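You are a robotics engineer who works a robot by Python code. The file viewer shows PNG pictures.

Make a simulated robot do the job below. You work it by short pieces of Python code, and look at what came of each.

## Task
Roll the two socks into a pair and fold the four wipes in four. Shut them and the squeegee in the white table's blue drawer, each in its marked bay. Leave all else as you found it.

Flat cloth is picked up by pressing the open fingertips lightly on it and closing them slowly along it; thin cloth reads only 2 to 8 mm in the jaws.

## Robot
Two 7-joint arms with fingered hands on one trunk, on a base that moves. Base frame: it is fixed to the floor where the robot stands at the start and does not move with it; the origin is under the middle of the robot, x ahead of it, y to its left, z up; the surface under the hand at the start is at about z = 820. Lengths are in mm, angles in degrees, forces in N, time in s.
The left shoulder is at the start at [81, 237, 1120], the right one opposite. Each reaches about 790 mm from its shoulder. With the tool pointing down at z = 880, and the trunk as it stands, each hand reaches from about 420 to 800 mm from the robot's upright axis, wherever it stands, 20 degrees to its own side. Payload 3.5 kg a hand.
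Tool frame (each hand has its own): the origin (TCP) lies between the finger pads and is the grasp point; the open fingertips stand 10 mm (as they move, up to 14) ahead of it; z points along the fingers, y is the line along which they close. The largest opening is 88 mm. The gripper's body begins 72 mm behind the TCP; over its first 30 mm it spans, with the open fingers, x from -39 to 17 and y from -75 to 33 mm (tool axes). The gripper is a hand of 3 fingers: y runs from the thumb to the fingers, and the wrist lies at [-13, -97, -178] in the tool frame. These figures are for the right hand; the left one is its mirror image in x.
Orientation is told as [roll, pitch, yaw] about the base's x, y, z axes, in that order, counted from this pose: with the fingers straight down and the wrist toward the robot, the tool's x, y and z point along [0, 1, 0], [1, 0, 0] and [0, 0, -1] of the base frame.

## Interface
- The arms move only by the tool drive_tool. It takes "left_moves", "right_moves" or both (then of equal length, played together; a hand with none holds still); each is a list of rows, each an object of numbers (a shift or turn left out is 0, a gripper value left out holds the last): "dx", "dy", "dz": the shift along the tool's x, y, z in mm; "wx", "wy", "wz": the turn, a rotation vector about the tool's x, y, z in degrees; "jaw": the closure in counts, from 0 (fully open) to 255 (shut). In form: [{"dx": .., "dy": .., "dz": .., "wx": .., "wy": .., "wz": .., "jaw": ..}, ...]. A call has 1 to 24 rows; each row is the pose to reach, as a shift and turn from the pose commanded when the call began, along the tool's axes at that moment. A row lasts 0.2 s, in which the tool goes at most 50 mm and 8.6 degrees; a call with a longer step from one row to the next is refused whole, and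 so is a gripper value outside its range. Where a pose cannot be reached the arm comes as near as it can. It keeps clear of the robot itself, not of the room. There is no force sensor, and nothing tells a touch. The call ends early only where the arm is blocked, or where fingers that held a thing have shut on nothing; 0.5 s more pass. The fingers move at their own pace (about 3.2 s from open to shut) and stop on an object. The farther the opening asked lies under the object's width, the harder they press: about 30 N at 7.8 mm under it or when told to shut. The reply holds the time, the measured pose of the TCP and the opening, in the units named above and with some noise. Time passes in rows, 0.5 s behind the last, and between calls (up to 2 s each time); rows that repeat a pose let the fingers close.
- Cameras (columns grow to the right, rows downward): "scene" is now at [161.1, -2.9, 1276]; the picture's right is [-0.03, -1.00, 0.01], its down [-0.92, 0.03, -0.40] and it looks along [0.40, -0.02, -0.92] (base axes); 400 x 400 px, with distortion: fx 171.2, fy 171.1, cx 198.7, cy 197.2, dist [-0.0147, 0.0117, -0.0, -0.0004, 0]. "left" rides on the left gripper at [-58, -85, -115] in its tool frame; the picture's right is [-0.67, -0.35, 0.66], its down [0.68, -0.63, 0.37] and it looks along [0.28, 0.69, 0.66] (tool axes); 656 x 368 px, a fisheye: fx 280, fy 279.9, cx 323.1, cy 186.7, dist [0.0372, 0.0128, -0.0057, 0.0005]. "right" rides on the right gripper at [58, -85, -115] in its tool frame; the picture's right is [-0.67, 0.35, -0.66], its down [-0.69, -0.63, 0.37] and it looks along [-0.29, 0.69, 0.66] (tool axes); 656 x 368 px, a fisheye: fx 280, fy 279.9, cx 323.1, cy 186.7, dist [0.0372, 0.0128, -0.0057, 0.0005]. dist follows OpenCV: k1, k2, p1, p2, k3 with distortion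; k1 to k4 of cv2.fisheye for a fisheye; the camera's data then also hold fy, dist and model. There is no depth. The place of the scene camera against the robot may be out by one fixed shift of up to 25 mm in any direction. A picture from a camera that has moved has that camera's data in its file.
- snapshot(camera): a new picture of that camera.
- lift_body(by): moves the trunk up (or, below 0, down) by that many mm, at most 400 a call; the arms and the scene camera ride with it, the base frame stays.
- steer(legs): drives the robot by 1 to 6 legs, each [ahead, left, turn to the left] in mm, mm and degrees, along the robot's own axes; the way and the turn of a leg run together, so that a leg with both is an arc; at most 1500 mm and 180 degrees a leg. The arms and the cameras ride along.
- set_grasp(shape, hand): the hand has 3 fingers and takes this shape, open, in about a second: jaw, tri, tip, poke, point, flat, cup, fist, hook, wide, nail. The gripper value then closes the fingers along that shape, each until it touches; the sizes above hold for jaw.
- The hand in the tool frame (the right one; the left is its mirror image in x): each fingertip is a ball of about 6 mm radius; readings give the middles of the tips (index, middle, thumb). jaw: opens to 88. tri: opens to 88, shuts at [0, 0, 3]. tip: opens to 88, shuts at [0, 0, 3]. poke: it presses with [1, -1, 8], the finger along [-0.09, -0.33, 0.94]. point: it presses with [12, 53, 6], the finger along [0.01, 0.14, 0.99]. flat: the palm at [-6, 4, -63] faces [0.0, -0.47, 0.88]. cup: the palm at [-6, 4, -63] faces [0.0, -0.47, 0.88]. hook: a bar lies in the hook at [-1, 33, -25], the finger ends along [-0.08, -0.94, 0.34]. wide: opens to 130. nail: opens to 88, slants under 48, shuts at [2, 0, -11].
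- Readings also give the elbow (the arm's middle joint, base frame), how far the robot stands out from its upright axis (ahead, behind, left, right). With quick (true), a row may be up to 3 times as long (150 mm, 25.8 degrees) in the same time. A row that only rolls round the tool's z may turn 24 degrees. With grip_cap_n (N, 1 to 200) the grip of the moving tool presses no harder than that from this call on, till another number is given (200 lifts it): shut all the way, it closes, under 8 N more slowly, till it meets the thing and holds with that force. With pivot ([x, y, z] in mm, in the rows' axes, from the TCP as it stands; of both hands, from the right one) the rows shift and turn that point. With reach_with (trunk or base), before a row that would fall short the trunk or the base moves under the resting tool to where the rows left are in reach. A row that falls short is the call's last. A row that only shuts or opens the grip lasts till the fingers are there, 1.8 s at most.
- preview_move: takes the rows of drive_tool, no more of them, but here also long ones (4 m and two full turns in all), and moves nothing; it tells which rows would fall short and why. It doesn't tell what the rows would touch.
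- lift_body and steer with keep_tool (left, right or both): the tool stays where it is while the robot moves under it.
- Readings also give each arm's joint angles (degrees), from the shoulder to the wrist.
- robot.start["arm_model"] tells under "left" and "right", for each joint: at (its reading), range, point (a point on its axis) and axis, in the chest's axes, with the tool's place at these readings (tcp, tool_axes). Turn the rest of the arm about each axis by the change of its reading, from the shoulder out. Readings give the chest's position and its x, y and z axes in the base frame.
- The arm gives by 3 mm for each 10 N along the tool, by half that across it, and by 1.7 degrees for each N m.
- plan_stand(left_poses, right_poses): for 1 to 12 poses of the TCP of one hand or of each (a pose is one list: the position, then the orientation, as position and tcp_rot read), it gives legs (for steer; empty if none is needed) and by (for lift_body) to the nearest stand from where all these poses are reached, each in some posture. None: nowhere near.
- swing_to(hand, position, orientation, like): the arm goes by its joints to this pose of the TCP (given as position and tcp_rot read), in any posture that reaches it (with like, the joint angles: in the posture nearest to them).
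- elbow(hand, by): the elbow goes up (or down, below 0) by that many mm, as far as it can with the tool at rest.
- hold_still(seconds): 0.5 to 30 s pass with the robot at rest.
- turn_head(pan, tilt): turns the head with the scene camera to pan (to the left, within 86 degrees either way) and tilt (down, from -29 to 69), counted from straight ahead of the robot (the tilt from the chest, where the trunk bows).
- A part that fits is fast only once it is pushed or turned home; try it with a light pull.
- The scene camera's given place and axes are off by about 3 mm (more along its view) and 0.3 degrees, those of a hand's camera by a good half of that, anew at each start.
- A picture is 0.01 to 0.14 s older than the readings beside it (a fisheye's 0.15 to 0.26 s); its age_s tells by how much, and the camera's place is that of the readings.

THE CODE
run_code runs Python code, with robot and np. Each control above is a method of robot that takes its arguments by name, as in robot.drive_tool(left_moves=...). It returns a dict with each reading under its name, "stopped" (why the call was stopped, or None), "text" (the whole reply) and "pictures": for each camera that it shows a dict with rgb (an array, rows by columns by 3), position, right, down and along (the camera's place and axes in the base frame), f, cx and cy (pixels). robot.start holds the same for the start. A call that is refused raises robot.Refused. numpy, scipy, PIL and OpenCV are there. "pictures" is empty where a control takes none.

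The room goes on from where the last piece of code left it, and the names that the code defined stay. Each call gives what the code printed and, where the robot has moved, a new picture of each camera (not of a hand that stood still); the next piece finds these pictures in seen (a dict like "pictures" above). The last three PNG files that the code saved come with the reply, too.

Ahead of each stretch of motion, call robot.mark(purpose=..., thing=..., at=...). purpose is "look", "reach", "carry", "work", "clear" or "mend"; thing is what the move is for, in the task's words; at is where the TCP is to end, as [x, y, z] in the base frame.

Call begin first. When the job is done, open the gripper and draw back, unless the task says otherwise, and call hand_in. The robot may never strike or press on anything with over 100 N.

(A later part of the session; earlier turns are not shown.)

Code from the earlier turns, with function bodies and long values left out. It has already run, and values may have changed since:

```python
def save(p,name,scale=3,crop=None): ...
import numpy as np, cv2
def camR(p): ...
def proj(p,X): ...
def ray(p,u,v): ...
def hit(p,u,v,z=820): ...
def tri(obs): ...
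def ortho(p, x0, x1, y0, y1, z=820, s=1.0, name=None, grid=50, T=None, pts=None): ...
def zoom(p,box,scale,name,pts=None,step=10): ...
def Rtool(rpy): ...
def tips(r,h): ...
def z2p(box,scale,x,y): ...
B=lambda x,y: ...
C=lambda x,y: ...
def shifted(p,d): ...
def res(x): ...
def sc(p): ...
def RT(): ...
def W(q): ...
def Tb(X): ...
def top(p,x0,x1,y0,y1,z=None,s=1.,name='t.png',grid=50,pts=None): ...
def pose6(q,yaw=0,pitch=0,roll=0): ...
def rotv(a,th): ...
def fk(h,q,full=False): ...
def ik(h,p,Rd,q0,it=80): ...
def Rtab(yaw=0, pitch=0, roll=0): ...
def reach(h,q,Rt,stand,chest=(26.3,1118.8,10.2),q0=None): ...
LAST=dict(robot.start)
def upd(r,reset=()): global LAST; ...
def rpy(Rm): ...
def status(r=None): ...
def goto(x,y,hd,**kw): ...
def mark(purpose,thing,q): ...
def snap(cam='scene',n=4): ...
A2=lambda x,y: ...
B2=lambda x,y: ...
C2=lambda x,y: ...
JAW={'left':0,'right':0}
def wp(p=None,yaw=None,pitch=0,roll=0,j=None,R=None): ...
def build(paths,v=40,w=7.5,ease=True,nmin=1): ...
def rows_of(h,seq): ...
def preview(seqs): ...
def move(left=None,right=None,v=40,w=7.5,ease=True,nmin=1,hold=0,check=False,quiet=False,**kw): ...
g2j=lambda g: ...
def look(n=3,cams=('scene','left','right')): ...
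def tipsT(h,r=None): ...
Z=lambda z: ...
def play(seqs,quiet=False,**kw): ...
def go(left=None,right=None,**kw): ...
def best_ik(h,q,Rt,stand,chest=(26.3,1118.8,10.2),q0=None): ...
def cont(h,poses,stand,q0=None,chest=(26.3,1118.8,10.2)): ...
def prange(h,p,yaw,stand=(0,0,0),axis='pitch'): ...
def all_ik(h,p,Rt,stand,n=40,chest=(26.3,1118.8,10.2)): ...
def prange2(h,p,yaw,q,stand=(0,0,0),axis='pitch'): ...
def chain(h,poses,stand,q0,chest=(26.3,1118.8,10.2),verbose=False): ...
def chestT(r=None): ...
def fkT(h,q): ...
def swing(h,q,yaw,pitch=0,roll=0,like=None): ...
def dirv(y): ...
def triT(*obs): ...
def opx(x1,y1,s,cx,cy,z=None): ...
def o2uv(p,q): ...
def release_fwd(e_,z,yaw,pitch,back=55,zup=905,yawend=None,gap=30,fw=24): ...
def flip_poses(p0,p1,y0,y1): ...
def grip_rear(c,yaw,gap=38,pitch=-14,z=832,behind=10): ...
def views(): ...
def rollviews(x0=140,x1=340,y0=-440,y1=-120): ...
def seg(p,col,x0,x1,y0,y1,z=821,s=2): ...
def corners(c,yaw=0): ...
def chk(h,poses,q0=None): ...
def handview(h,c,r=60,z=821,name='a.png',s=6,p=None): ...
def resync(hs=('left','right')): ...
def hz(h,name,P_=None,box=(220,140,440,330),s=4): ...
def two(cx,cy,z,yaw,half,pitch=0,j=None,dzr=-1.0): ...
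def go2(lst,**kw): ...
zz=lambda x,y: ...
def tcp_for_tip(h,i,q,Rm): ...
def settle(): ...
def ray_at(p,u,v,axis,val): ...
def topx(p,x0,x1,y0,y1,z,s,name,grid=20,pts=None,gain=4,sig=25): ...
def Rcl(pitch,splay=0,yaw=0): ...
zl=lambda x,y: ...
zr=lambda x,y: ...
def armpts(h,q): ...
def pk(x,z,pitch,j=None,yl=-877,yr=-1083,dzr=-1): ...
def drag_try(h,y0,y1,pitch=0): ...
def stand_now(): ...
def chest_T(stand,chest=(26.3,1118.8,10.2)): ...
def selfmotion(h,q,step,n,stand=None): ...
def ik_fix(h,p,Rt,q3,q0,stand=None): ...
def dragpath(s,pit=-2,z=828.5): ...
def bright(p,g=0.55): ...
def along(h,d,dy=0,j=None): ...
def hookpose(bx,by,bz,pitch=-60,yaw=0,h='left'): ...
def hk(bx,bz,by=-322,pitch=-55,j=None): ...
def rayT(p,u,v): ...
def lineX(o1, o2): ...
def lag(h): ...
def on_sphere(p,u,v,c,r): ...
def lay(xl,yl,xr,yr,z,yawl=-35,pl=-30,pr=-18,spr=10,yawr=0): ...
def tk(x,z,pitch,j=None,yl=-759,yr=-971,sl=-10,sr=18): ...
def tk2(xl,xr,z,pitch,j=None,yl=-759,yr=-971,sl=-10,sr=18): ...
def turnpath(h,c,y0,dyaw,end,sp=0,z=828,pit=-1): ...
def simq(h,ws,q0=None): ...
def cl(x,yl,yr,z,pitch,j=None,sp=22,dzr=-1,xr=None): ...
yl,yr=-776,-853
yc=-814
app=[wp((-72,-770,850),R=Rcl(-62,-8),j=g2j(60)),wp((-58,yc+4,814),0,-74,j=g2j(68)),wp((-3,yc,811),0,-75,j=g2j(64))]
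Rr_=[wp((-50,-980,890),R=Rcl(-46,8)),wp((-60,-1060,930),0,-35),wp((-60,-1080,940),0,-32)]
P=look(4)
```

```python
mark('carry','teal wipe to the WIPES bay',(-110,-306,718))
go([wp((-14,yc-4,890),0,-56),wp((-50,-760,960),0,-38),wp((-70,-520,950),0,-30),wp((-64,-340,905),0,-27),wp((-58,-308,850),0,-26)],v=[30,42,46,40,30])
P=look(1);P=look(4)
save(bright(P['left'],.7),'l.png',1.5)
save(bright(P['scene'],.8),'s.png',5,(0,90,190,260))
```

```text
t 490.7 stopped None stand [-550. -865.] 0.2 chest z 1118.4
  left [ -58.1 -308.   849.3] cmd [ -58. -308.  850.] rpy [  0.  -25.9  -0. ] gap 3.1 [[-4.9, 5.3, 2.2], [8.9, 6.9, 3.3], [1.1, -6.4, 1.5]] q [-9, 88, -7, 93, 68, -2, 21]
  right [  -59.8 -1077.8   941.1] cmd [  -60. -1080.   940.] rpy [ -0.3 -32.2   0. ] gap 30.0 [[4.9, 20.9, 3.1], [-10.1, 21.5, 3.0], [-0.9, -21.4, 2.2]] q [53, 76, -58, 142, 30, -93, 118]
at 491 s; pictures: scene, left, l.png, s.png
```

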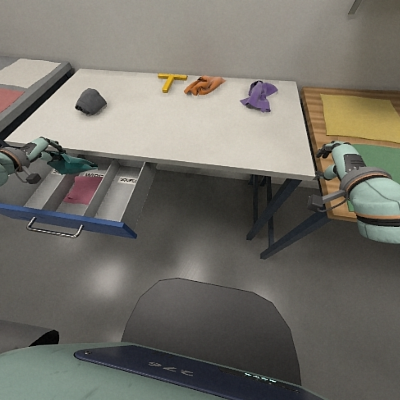

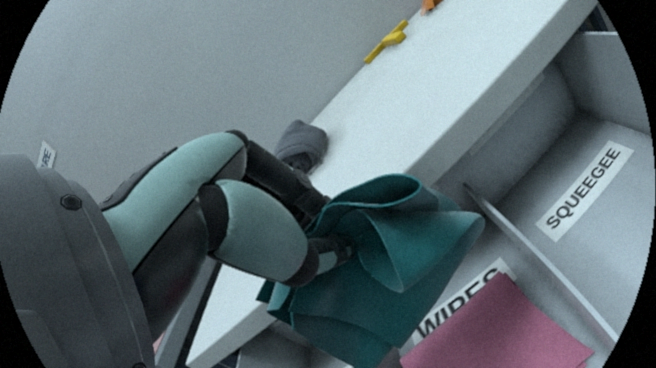

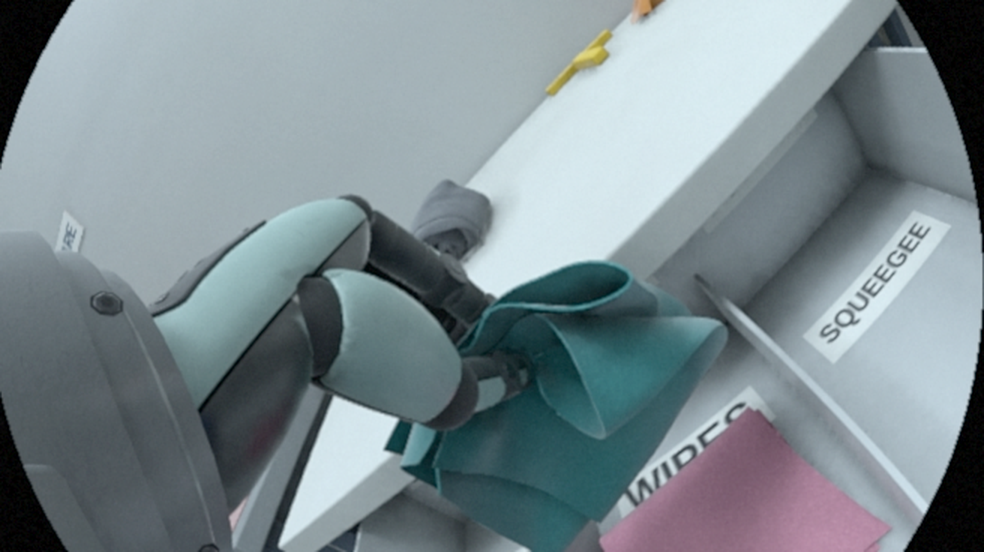

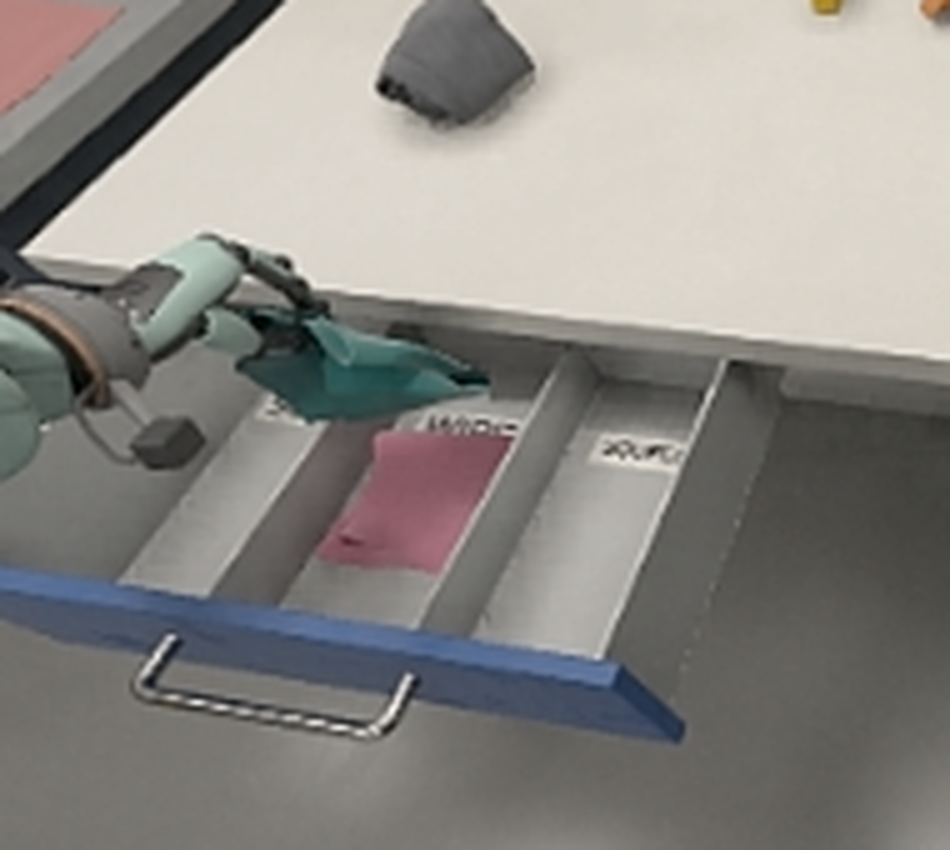

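```python
yb=-307
go([wp((-44,yb,808),0,-30),wp((-56,yb,784),0,-29),wp((-86,yb,764),0,-24),wp((-108,yb,742),0,-18)],v=[26,18,20,18])
P=look(4)
save(bright(P['left'],.6),'l.png',1.6)
save(bright(P['scene'],.8),'s.png',6,(0,110,160,260))
print(armpts('left',LAST['left_joint angles'])[3:])
```

```text
t 493.0 stopped None stand [-550. -865.] 0.2 chest z 1118.5
  left [-108.2 -307.4  741.6] cmd [-108. -307.  742.] rpy [ -0.  -18.1  -0.2] gap 3.1 [[-4.9, 5.3, 2.2], [8.9, 6.9, 3.3], [1.1, -6.4, 1.5]] q [-4, 82, -22, 88, 63, 2, 18]
  right [  -59.6 -1077.7   941.1] cmd [  -60. -1080.   940.] rpy [ -0.3 -32.2   0. ] gap 30.0 [[4.9, 20.9, 3.1], [-10.1, 21.5, 3.0], [-0.9, -21.4, 2.2]] q [53, 76, -58, 142, 30, -93, 118]
[[-485. -325. 1056.]
 [-414. -296.  999.]
 [-258. -295.  883.]
 [-213. -295.  851.]]
at 493 s; pictures: scene, left, l.png, s.png
```

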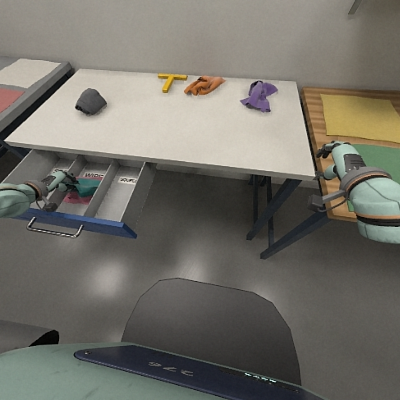

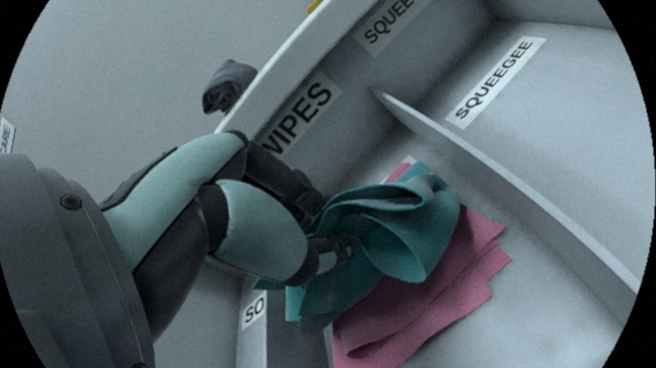

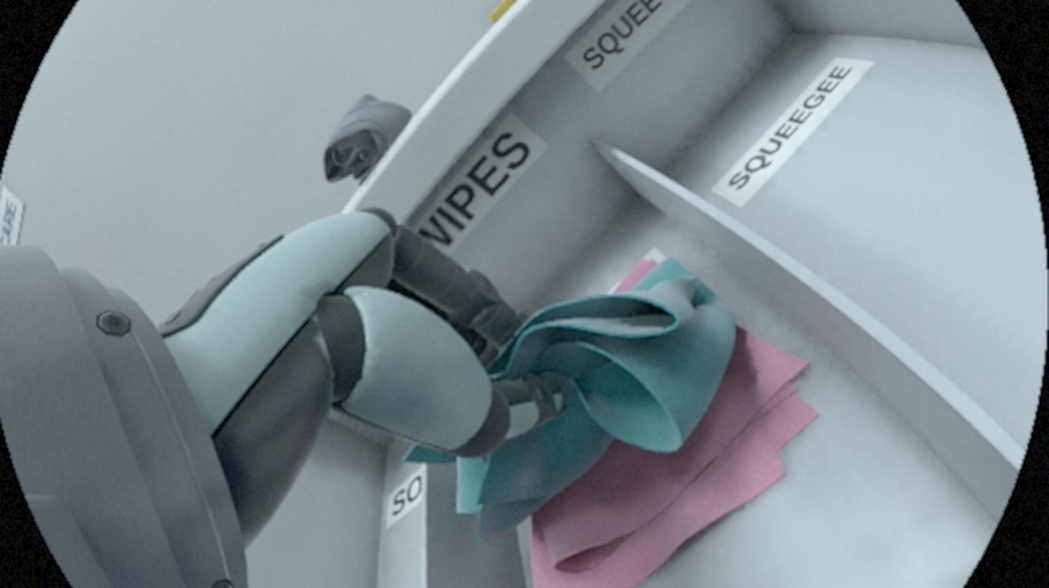

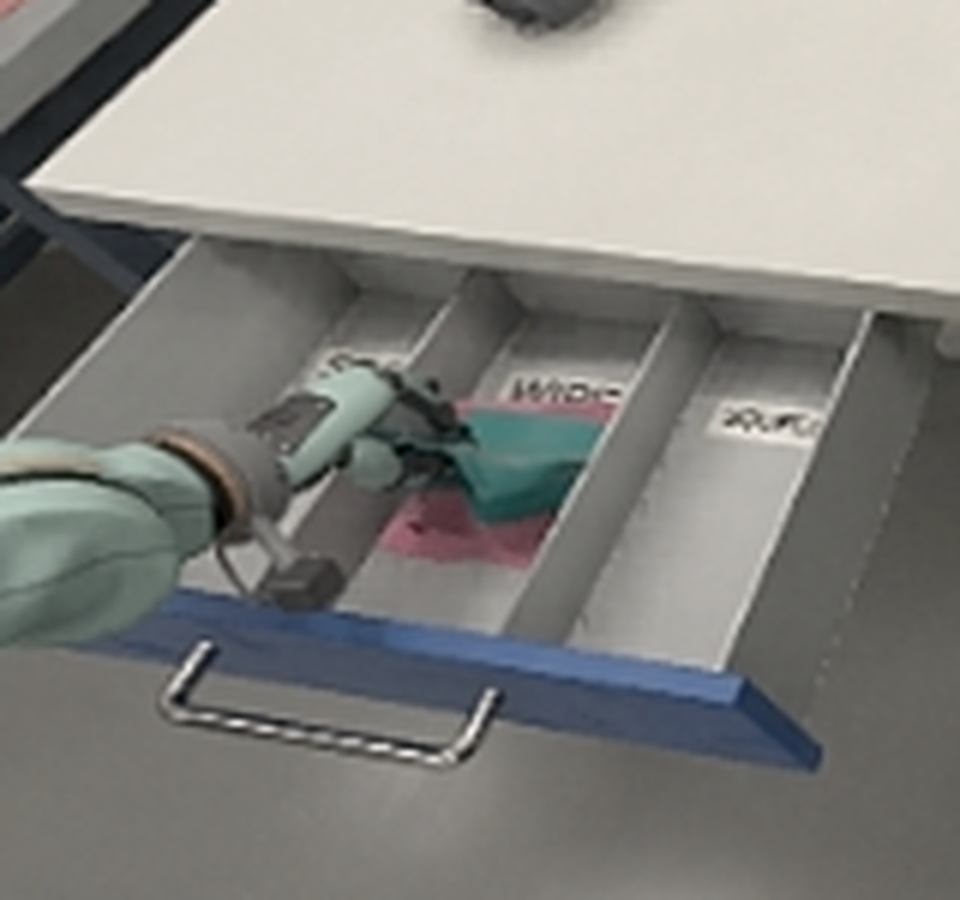

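```python
go([wp((-114,yb,730),0,-14),wp((-115,yb,719),0,-11)],v=14,quiet=True)
mark('clear','teal wipe',(-125,-310,800))
go([wp((-117,yb,722),0,-9,j=g2j(40)),wp((-124,yb,734),0,-5,j=g2j(76)),wp((-124,yb-4,785),0,-7,j=g2j(80))],v=[14,14,24],grip_cap_n=200)
P=look(4)
save(bright(P['left'],.6),'l.png',1.6)
top(P['left'],-260,60,-420,-190,z=700,s=3,name='a.png',grid=20)
save(bright(P['scene'],.8),'s.png',6,(0,110,160,260))
```

```text
t 498.1 stopped None stand [-550. -865.] 0.2 chest z 1120.2
  left [-123.4 -311.   785. ] cmd [-124. -311.  785.] rpy [ 0.2 -6.8 -0.1] gap 80.4 [[-4.5, 46.1, 4.1], [9.9, 44.7, 4.2], [-0.8, -46.8, 1.7]] q [12, 101, -47, 96, 72, -1, 28]
  right [  -59.5 -1077.8   940.8] cmd [  -60. -1080.   940.] rpy [ -0.3 -32.2   0. ] gap 30.0 [[4.9, 20.9, 3.1], [-10.1, 21.5, 3.0], [-0.9, -21.4, 2.2]] q [53, 76, -58, 142, 30, -92, 118]
at 498 s; pictures: scene, left, l.png, a.png, s.png
```

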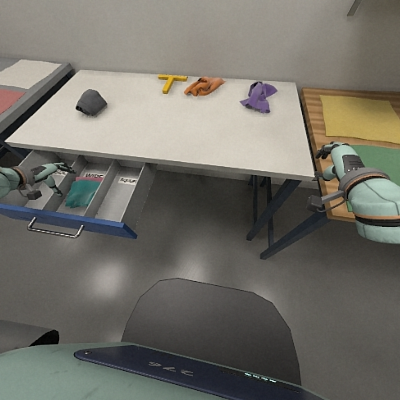

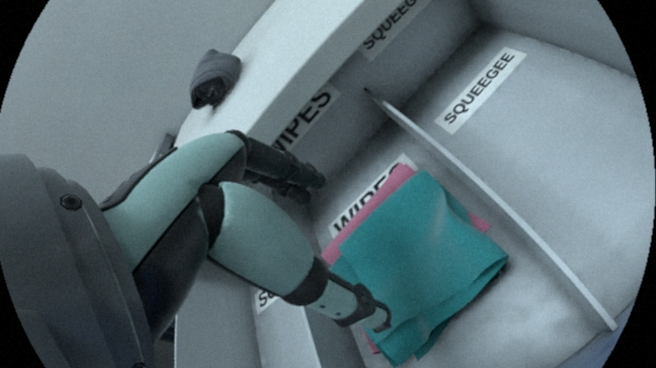

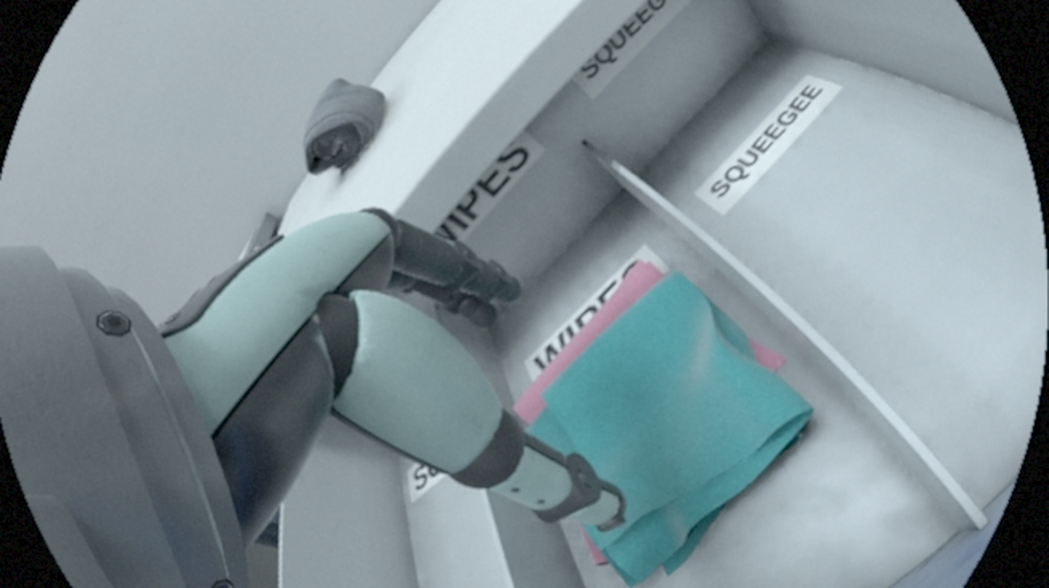

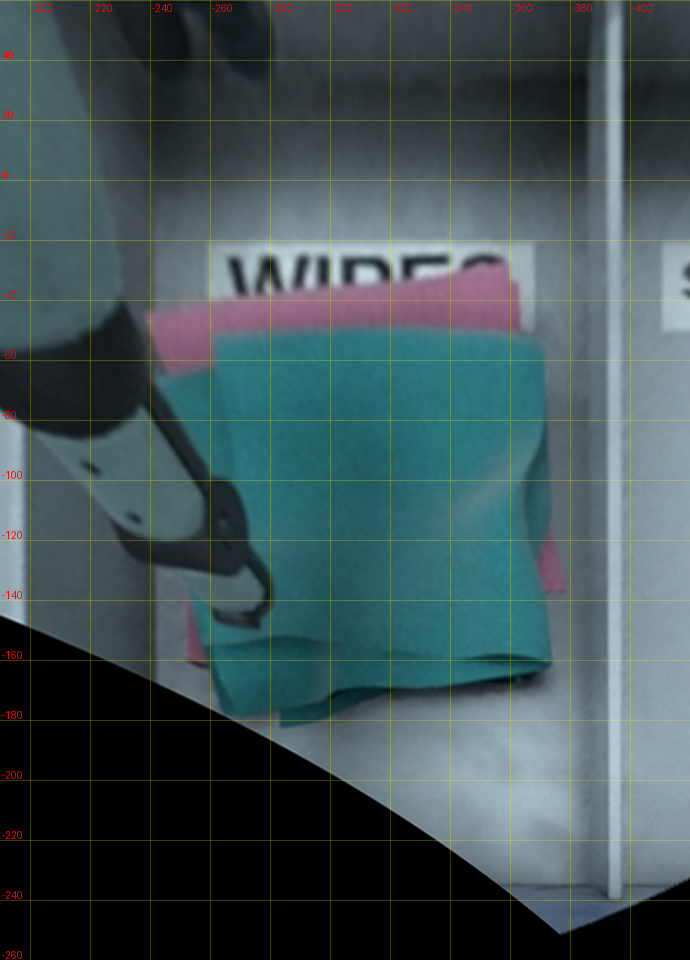

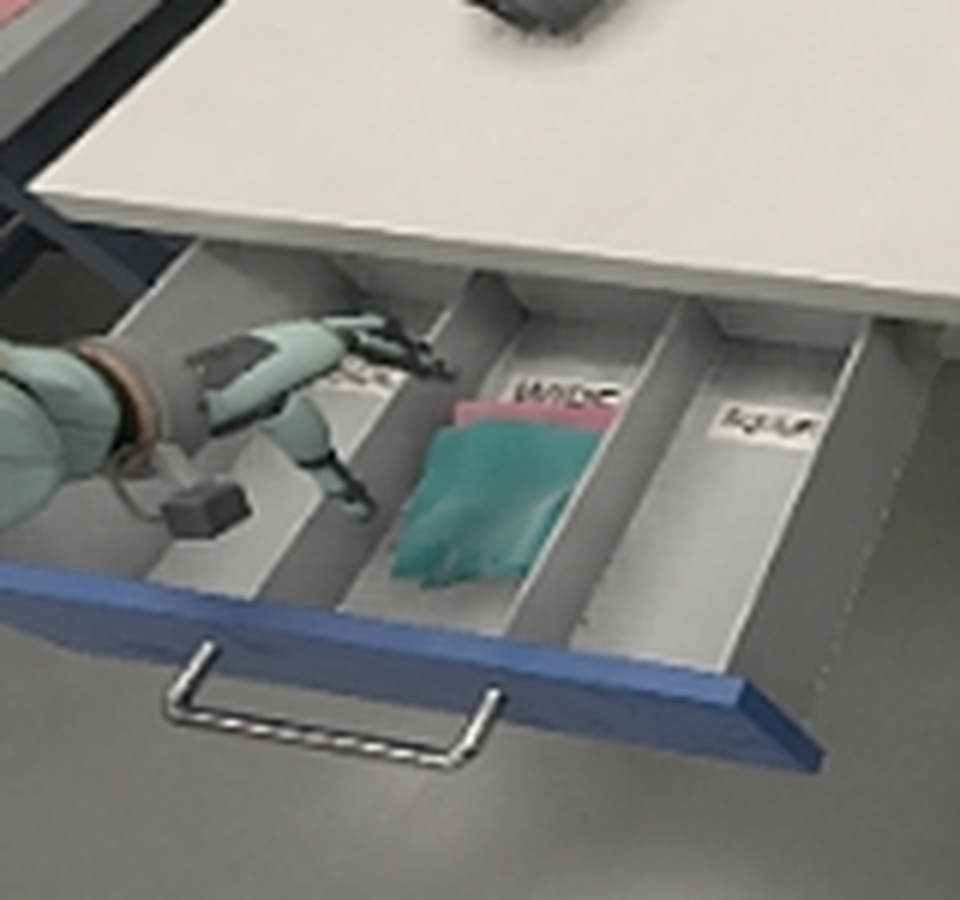

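```python
S=P['scene']
for z in(200,300):
    print(z,[ (ray_at(S,u,v,2,z)-np.array([-550,-865,0]))[:2].tolist() for u,v in[(165,279),(240,288),(268,300),(288,325),(300,380),(138,300),(123,335)]])
print(ray_at(S,262,257,2,0),ray_at(S,250,238,2,0))
zoom(bright(S,.8),(150,65,290,120),8,'a.png')
```

```text
200 [[212.0, 253.0], [238.0, -168.0], [207.0, -317.0], [115.0, -412.0], [-74.0, -444.0], [87.0, 370.0], [-68.0, 392.0]]
300 [[208.0, 231.0], [232.0, -151.0], [203.0, -286.0], [120.0, -371.0], [-51.0, -401.0], [94.0, 337.0], [-46.0, 357.0]]
[  -77. -1210.     0.] [   47. -1123.     0.]
at 498 s; pictures: a.png
```

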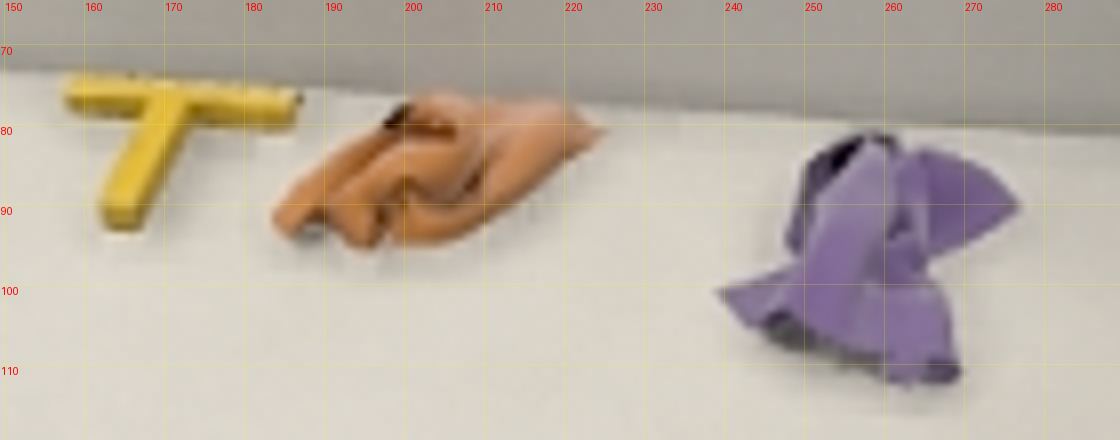

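```python
mark('reach','pair of socks',(230,-330,950))
go([wp((-115,-330,880),0,-12),wp((-75,-400,950),-10,-15,j=0)],v=42,quiet=True)
goto(-255,-795,0)
r=robot.turn_head(pan=15,tilt=45); upd(r,('left','right'))
settle(); status()
P=look(4)
save(P['scene'],'s.png',2.5)
save(bright(P['left'],.7),'l.png',1.6)
save(bright(P['right'],.7),'r.png',1.6)
```

```text
t 505.5 stopped None stand [-255. -793.] 0.3 chest z 1118.2
  left [ 219.7 -325.9  949.7] cmd [ 219.7 -325.9  949.7] rpy [ -0.  -14.9  -9.7] gap 81.6 [[-4.6, 48.3, 2.8], [10.0, 50.2, 3.8], [0.1, -49.9, 0.5]] q [-6, 134, -24, 111, 78, 16, 36]
  right [  236.4 -1004.4   940.4] cmd [  236.4 -1004.4   940.4] rpy [  0.2 -31.9  -0.1] gap 30.0 [[4.9, 20.9, 3.1], [-10.1, 21.5, 3.0], [-0.9, -21.4, 2.2]] q [53, 76, -58, 142, 30, -92, 118]
at 510 s; pictures: scene, right, left, s.png, l.png, r.png
```

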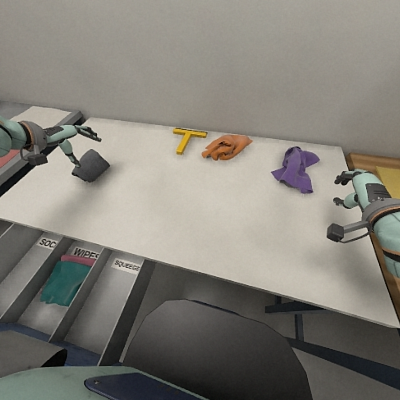

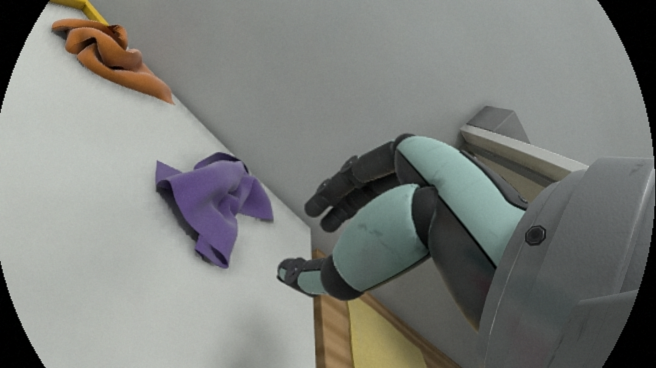

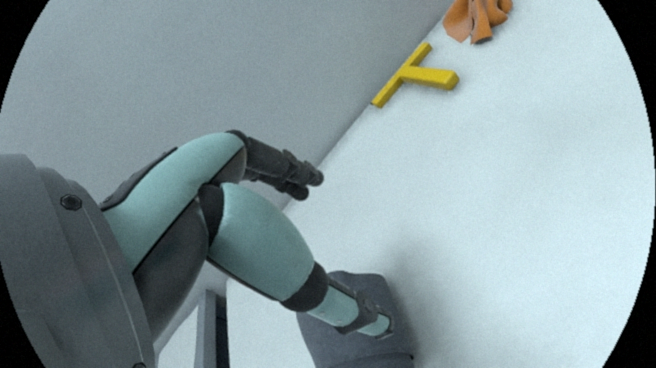

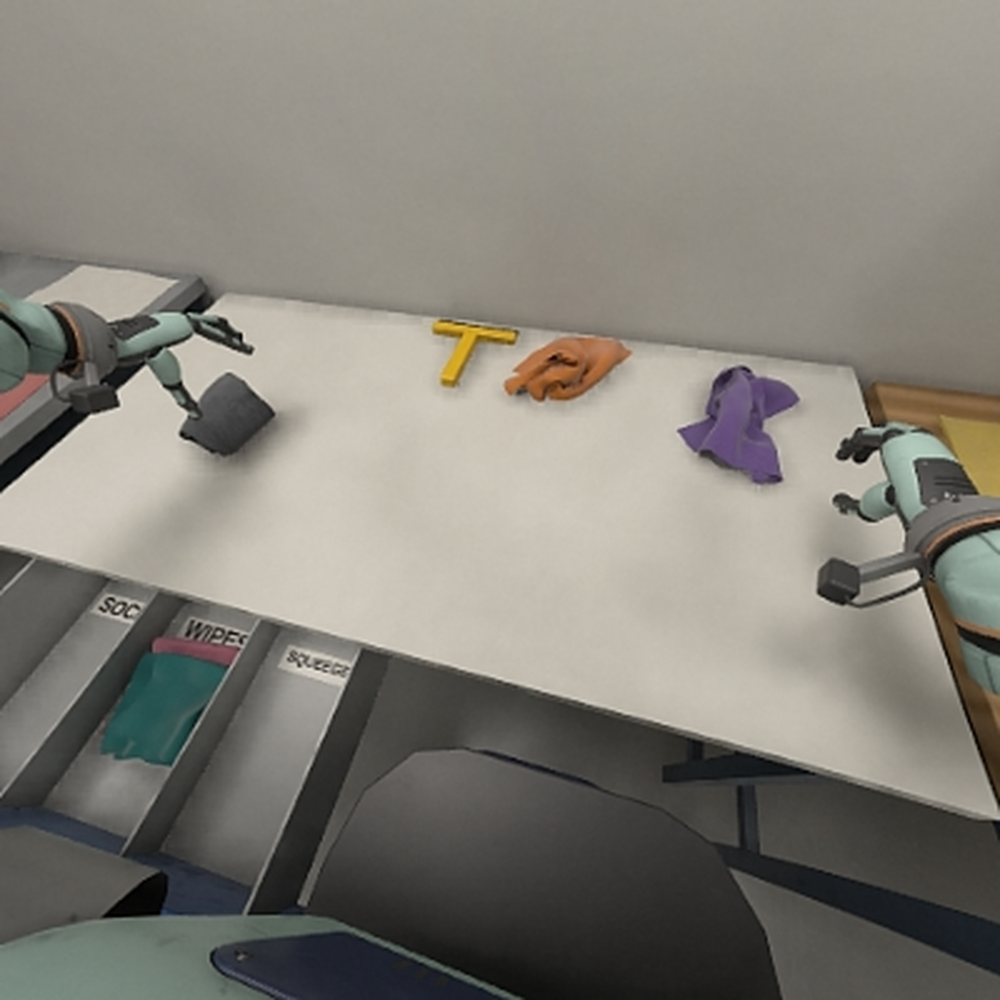

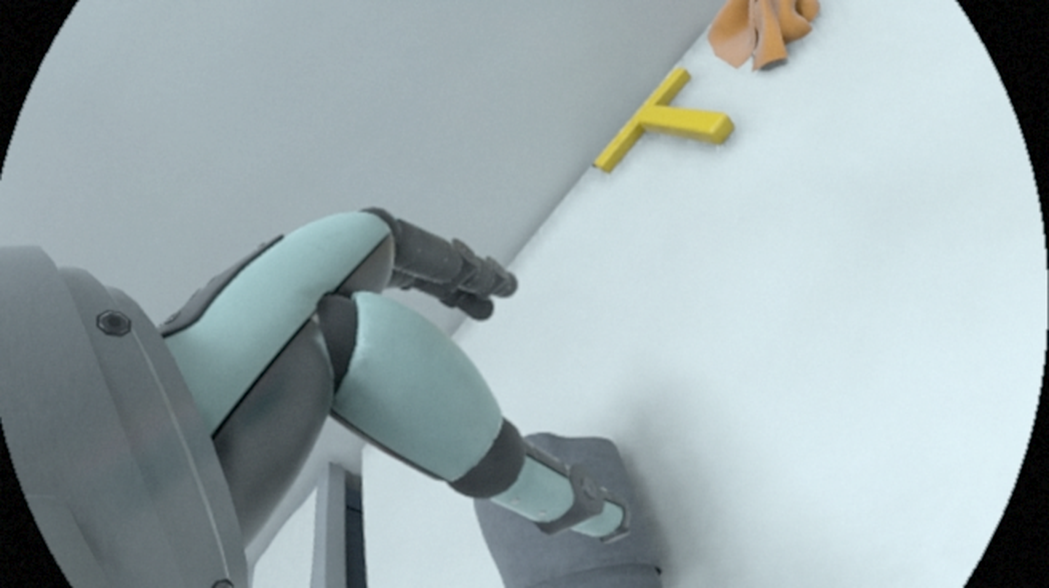

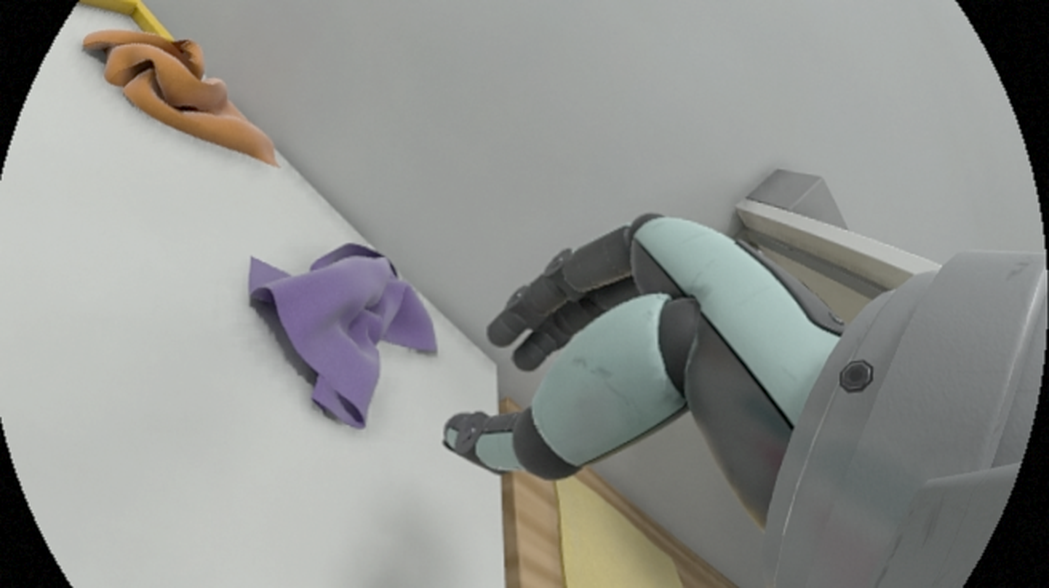

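```python
P=look(10)
zoom(bright(P['scene'],.45),(62,138,122,192),16,'a.png',step=0)
top(bright(P['scene'],.6),140,360,-350,-150,z=838,s=4,name='b.png',grid=20)
zoom(bright(P['left'],.6),(270,240,450,368),6,'c.png',step=0)
```

```text
at 522 s; pictures: a.png, b.png, c.png
```

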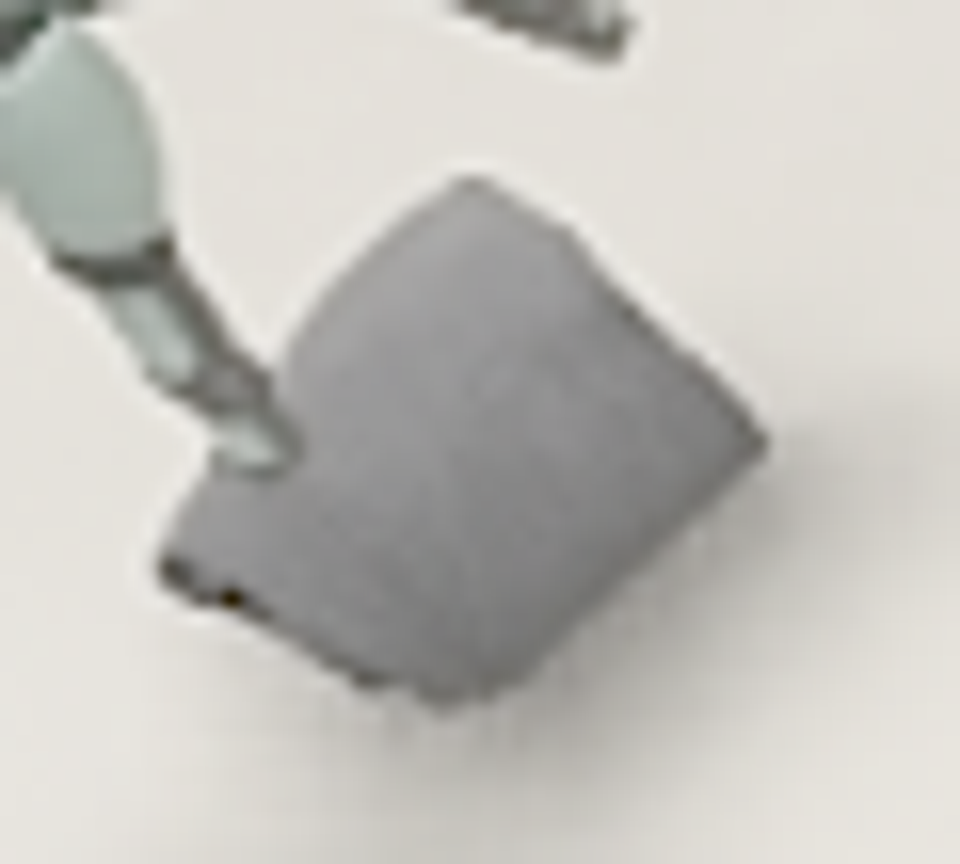

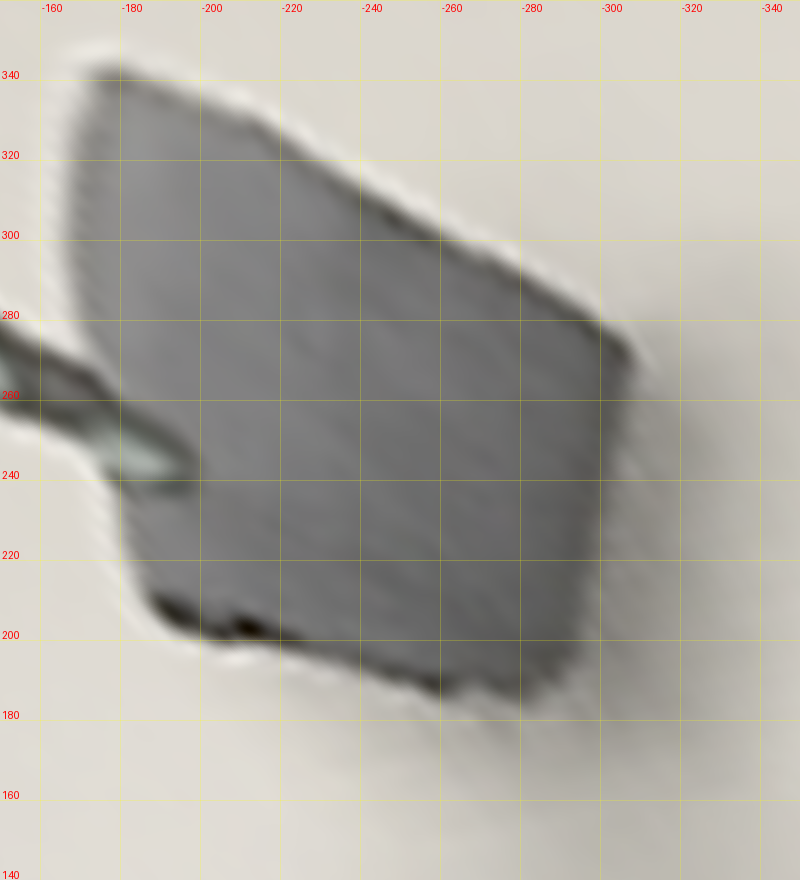

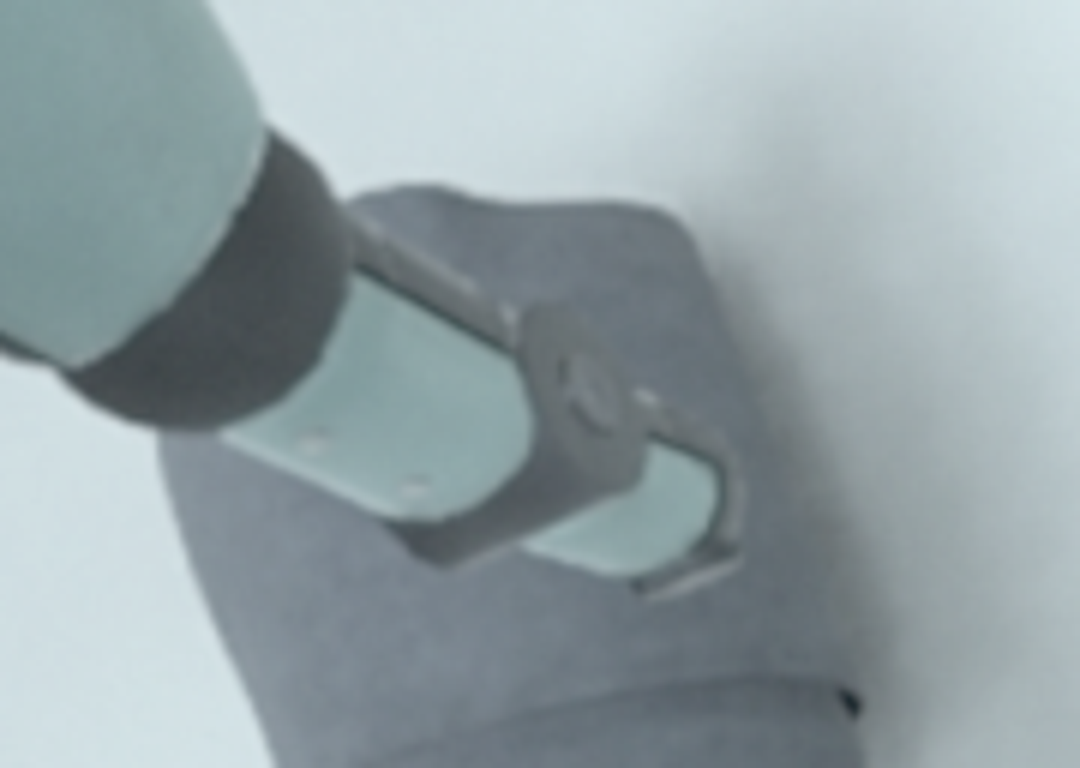

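```python
top(bright(P['left'],.6),140,360,-350,-150,z=850,s=4,name='b.png',grid=20)
zoom(bright(S,.5),(65,78,120,122),16,'a.png',step=5)
```

```text
at 522 s; pictures: b.png, a.png
```

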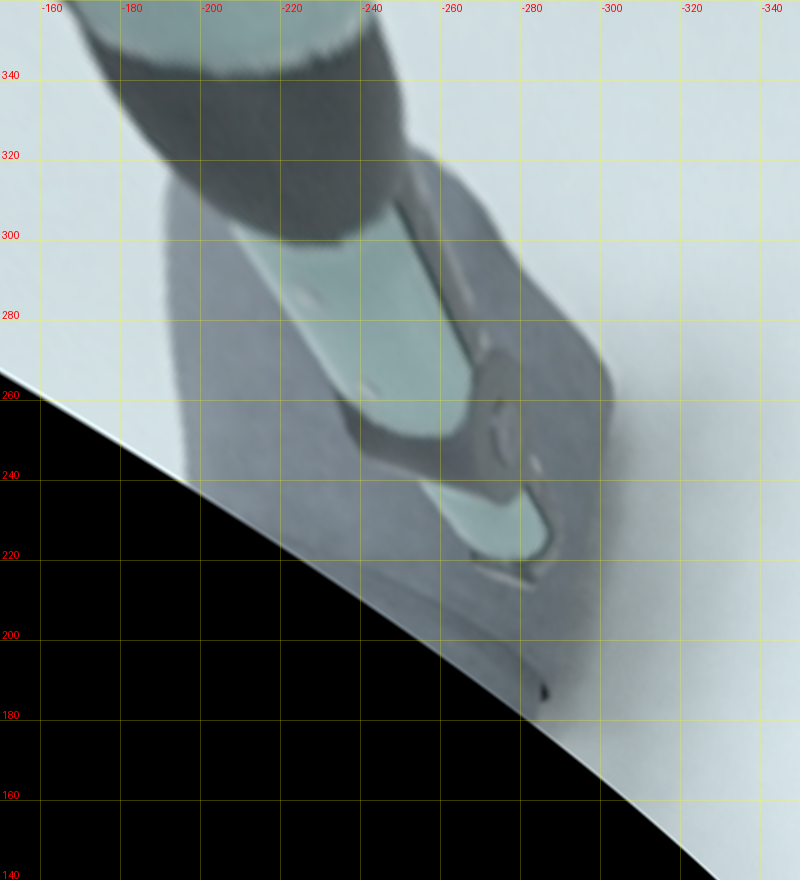

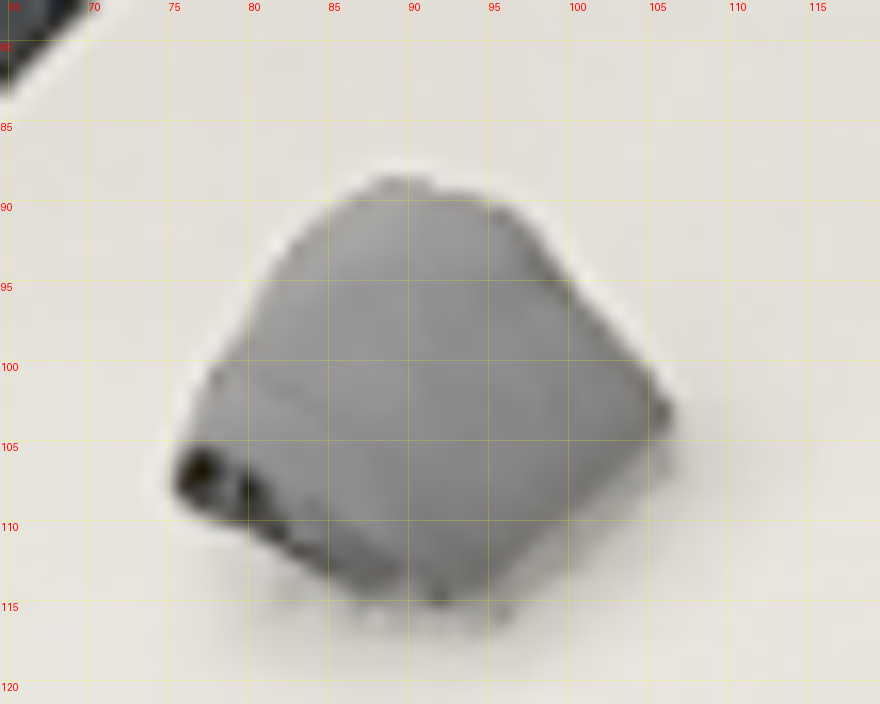

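```python
def pv(h,ws): return preview(build({h:ws}))['text'].split('\n')[0][:200]
for yw,pit in[(-90,0),(-90,5),(-80,0),(-90,10)]:
    ws=[wp((235,-275,930),-55,-5),wp((245,-250,890),yw,pit),wp((245,-250,833),yw,pit)]
    ws2=ws+[wp((235,-245,910),yw,pit+5),wp((50,-200,920),yw,15),wp((-110,-155,880),yw,22),wp((-120,-150,700),yw,22)]
    print(yw,pit,pv('left',ws),'||',pv('left',ws2)); print('    ',simq('left',ws),simq('left',ws2))
```

```text
-90 0 left hand would fall short: row 13, 14 (row 13: the arm is stretched; short by 25.0 mm and 0.0 degrees; the last pose is in reach with the trunk moved by -150.0 mm; with reach_with the robot looks for || left hand would fall short: row 10, 11 (row 10: the arm is stretched; short by 10.0 mm and 2.0 degrees; another posture of the arm reaches the last pose; with reach_with the robot looks for a place fr
     (np.float64(76.2), 23, array([-63., 144.,  11.,  65.,  -3.,  70.,  20.])) (np.float64(73.7), 23, array([ -4., 102., -61.,  81., -32.,  45.,  13.]))
-90 5 every row is in reach || every row is in reach
     (np.float64(68.4), 23, array([-63., 144.,  13.,  66.,  -7.,  67.,  24.])) (np.float64(67.0), 23, array([ -2., 102., -64.,  81., -31.,  45.,  12.]))
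-80 0 every row is in reach || every row is in reach
     (np.float64(68.7), 23, array([-63., 144.,   9.,  66.,   4.,  67.,  26.])) (np.float64(68.2), 22, array([ -4., 102., -62.,  81., -27.,  43.,  18.]))
-90 10 every row is in reach || every row is in reach
     (np.float64(61.1), 23, array([-63., 144.,  15.,  66., -11.,  64.,  29.])) (np.float64(60.9), 23, array([  5., 103., -72.,  81., -29.,  44.,  11.]))
at 529 s; pictures: scene
```

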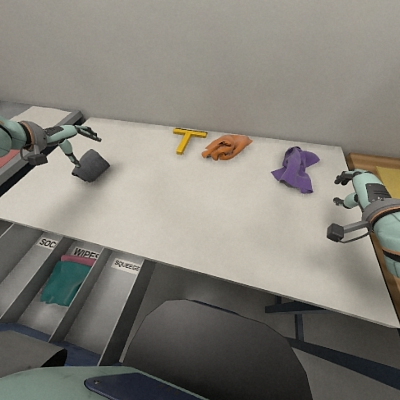

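```python
q=LAST['left_joint angles']; print(q,armpts('left',q)[3])
for stp in(15,-15):
    for qq,el in selfmotion('left',q,stp,12)[1::2]: print(stp,np.round(qq),np.round(el))
for sp in(15,22):
    ws=[wp((232,-275,930),R=Rcl(-5,sp/2,-55)),wp((238,-249,890),R=Rcl(0,sp,-96)),wp((245,-250,833),R=Rcl(0,sp,-96))]
    ws2=ws+[wp((235,-245,910),R=Rcl(5,sp,-94)),wp((50,-200,920),R=Rcl(15,sp,-90)),wp((-110,-155,880),R=Rcl(22,sp,-90)),wp((-120,-150,700),R=Rcl(22,sp,-90))]
    print(sp,pv('left',ws),'||',pv('left',ws2)); print('    ',simq('left',ws),simq('left',ws2))
```

```text
[-6.5, 133.5, -24.1, 110.8, 77.6, 15.6, 35.7] [-124. -323. 1298.]
15 [-17. 144. -24. 110.  84.  30.  30.] [ -89. -361. 1321.]
15 [-17. 144. -24. 110.  84.  29.  30.] [ -89. -361. 1321.]
15 [-17. 144. -24. 110.  84.  29.  30.] [ -89. -361. 1321.]
15 [-17. 144. -24. 110.  84.  29.  30.] [ -89. -361. 1321.]
15 [-17. 144. -24. 110.  84.  29.  30.] [ -89. -361. 1321.]
15 [-17. 144. -24. 110.  84.  29.  30.] [ -89. -361. 1321.]
-15 [  4. 127. -28. 112.  61.   7.  52.] [-145. -303. 1277.]
-15 [  9. 125. -31. 112.  40.   4.  72.] [-151. -296. 1269.]
-15 [ 12. 123. -33. 112.  19.   4.  93.] [-155. -293. 1265.]
-15 [ 14. 123. -35. 112.  -3.   3. 114.] [-157. -291. 1261.]
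-15 [ 18. 122. -37. 112. -24.   4. 134.] [-159. -288. 1257.]
-15 [ 22. 121. -41. 113. -46.   4. 154.] [-162. -285. 1252.]
15 every row is in reach || every row is in reach
     (np.float64(62.1), 22, array([-63., 144.,   7.,  67.,   8.,  69.,   1.])) (np.float64(57.4), 22, array([  3., 104., -78.,  83.,   4.,  43., -28.]))
22 every row is in reach || every row is in reach
     (np.float64(56.3), 21, array([-63., 144.,   5.,  69.,  16.,  68.,  -7.])) (np.float64(52.3), 21, array([  3., 103., -83.,  82.,  16.,  47., -46.]))
at 533 s; pictures: scene
```

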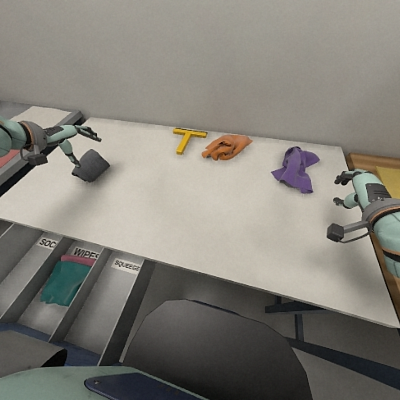

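```python
mark('reach','pair of socks',(245,-250,833))
r=robot.set_grasp(shape='wide',hand='left'); upd(r); JAW['left']=0
go([wp((230,-285,935),R=Rcl(-5,8,-55)),wp((236,-250,900),R=Rcl(0,16,-96))],v=40,w=8)
print(armpts('left',LAST['left_joint angles'])[3])
P=look(4)
save(bright(P['left'],.6),'l.png',1.6)
top(bright(P['left'],.6),140,360,-350,-150,z=845,s=4,name='b.png',grid=20,pts=tipsT('left'))
print(np.round(tipsT('left')))
```

```text
t 538.4 stopped None stand [-255. -793.] 0.3 chest z 1118.3
  left [ 236.1 -249.8  900.2] cmd [ 236. -250.  900.] rpy [ 16.1  -0.1 -96.2] gap 129.6 [[-4.9, 70.6, -11.7], [9.3, 70.7, -10.8], [0.2, -70.6, -12.5]] q [52, 81, -42, 49, -88, 112, 20]
  right [  236.3 -1004.1   940.6] cmd [  236.4 -1004.4   940.4] rpy [  0.2 -31.9  -0.1] gap 30.0 [[4.9, 20.9, 3.1], [-10.1, 21.5, 3.0], [-0.9, -21.4, 2.2]] q [53, 76, -58, 142, 30, -92, 118]
[ -49. -279. 1098.]
[[ 221. -319.  910.]
 [ 234. -321.  913.]
 [ 240. -179.  912.]]
at 538 s; pictures: scene, left, l.png, b.png
```

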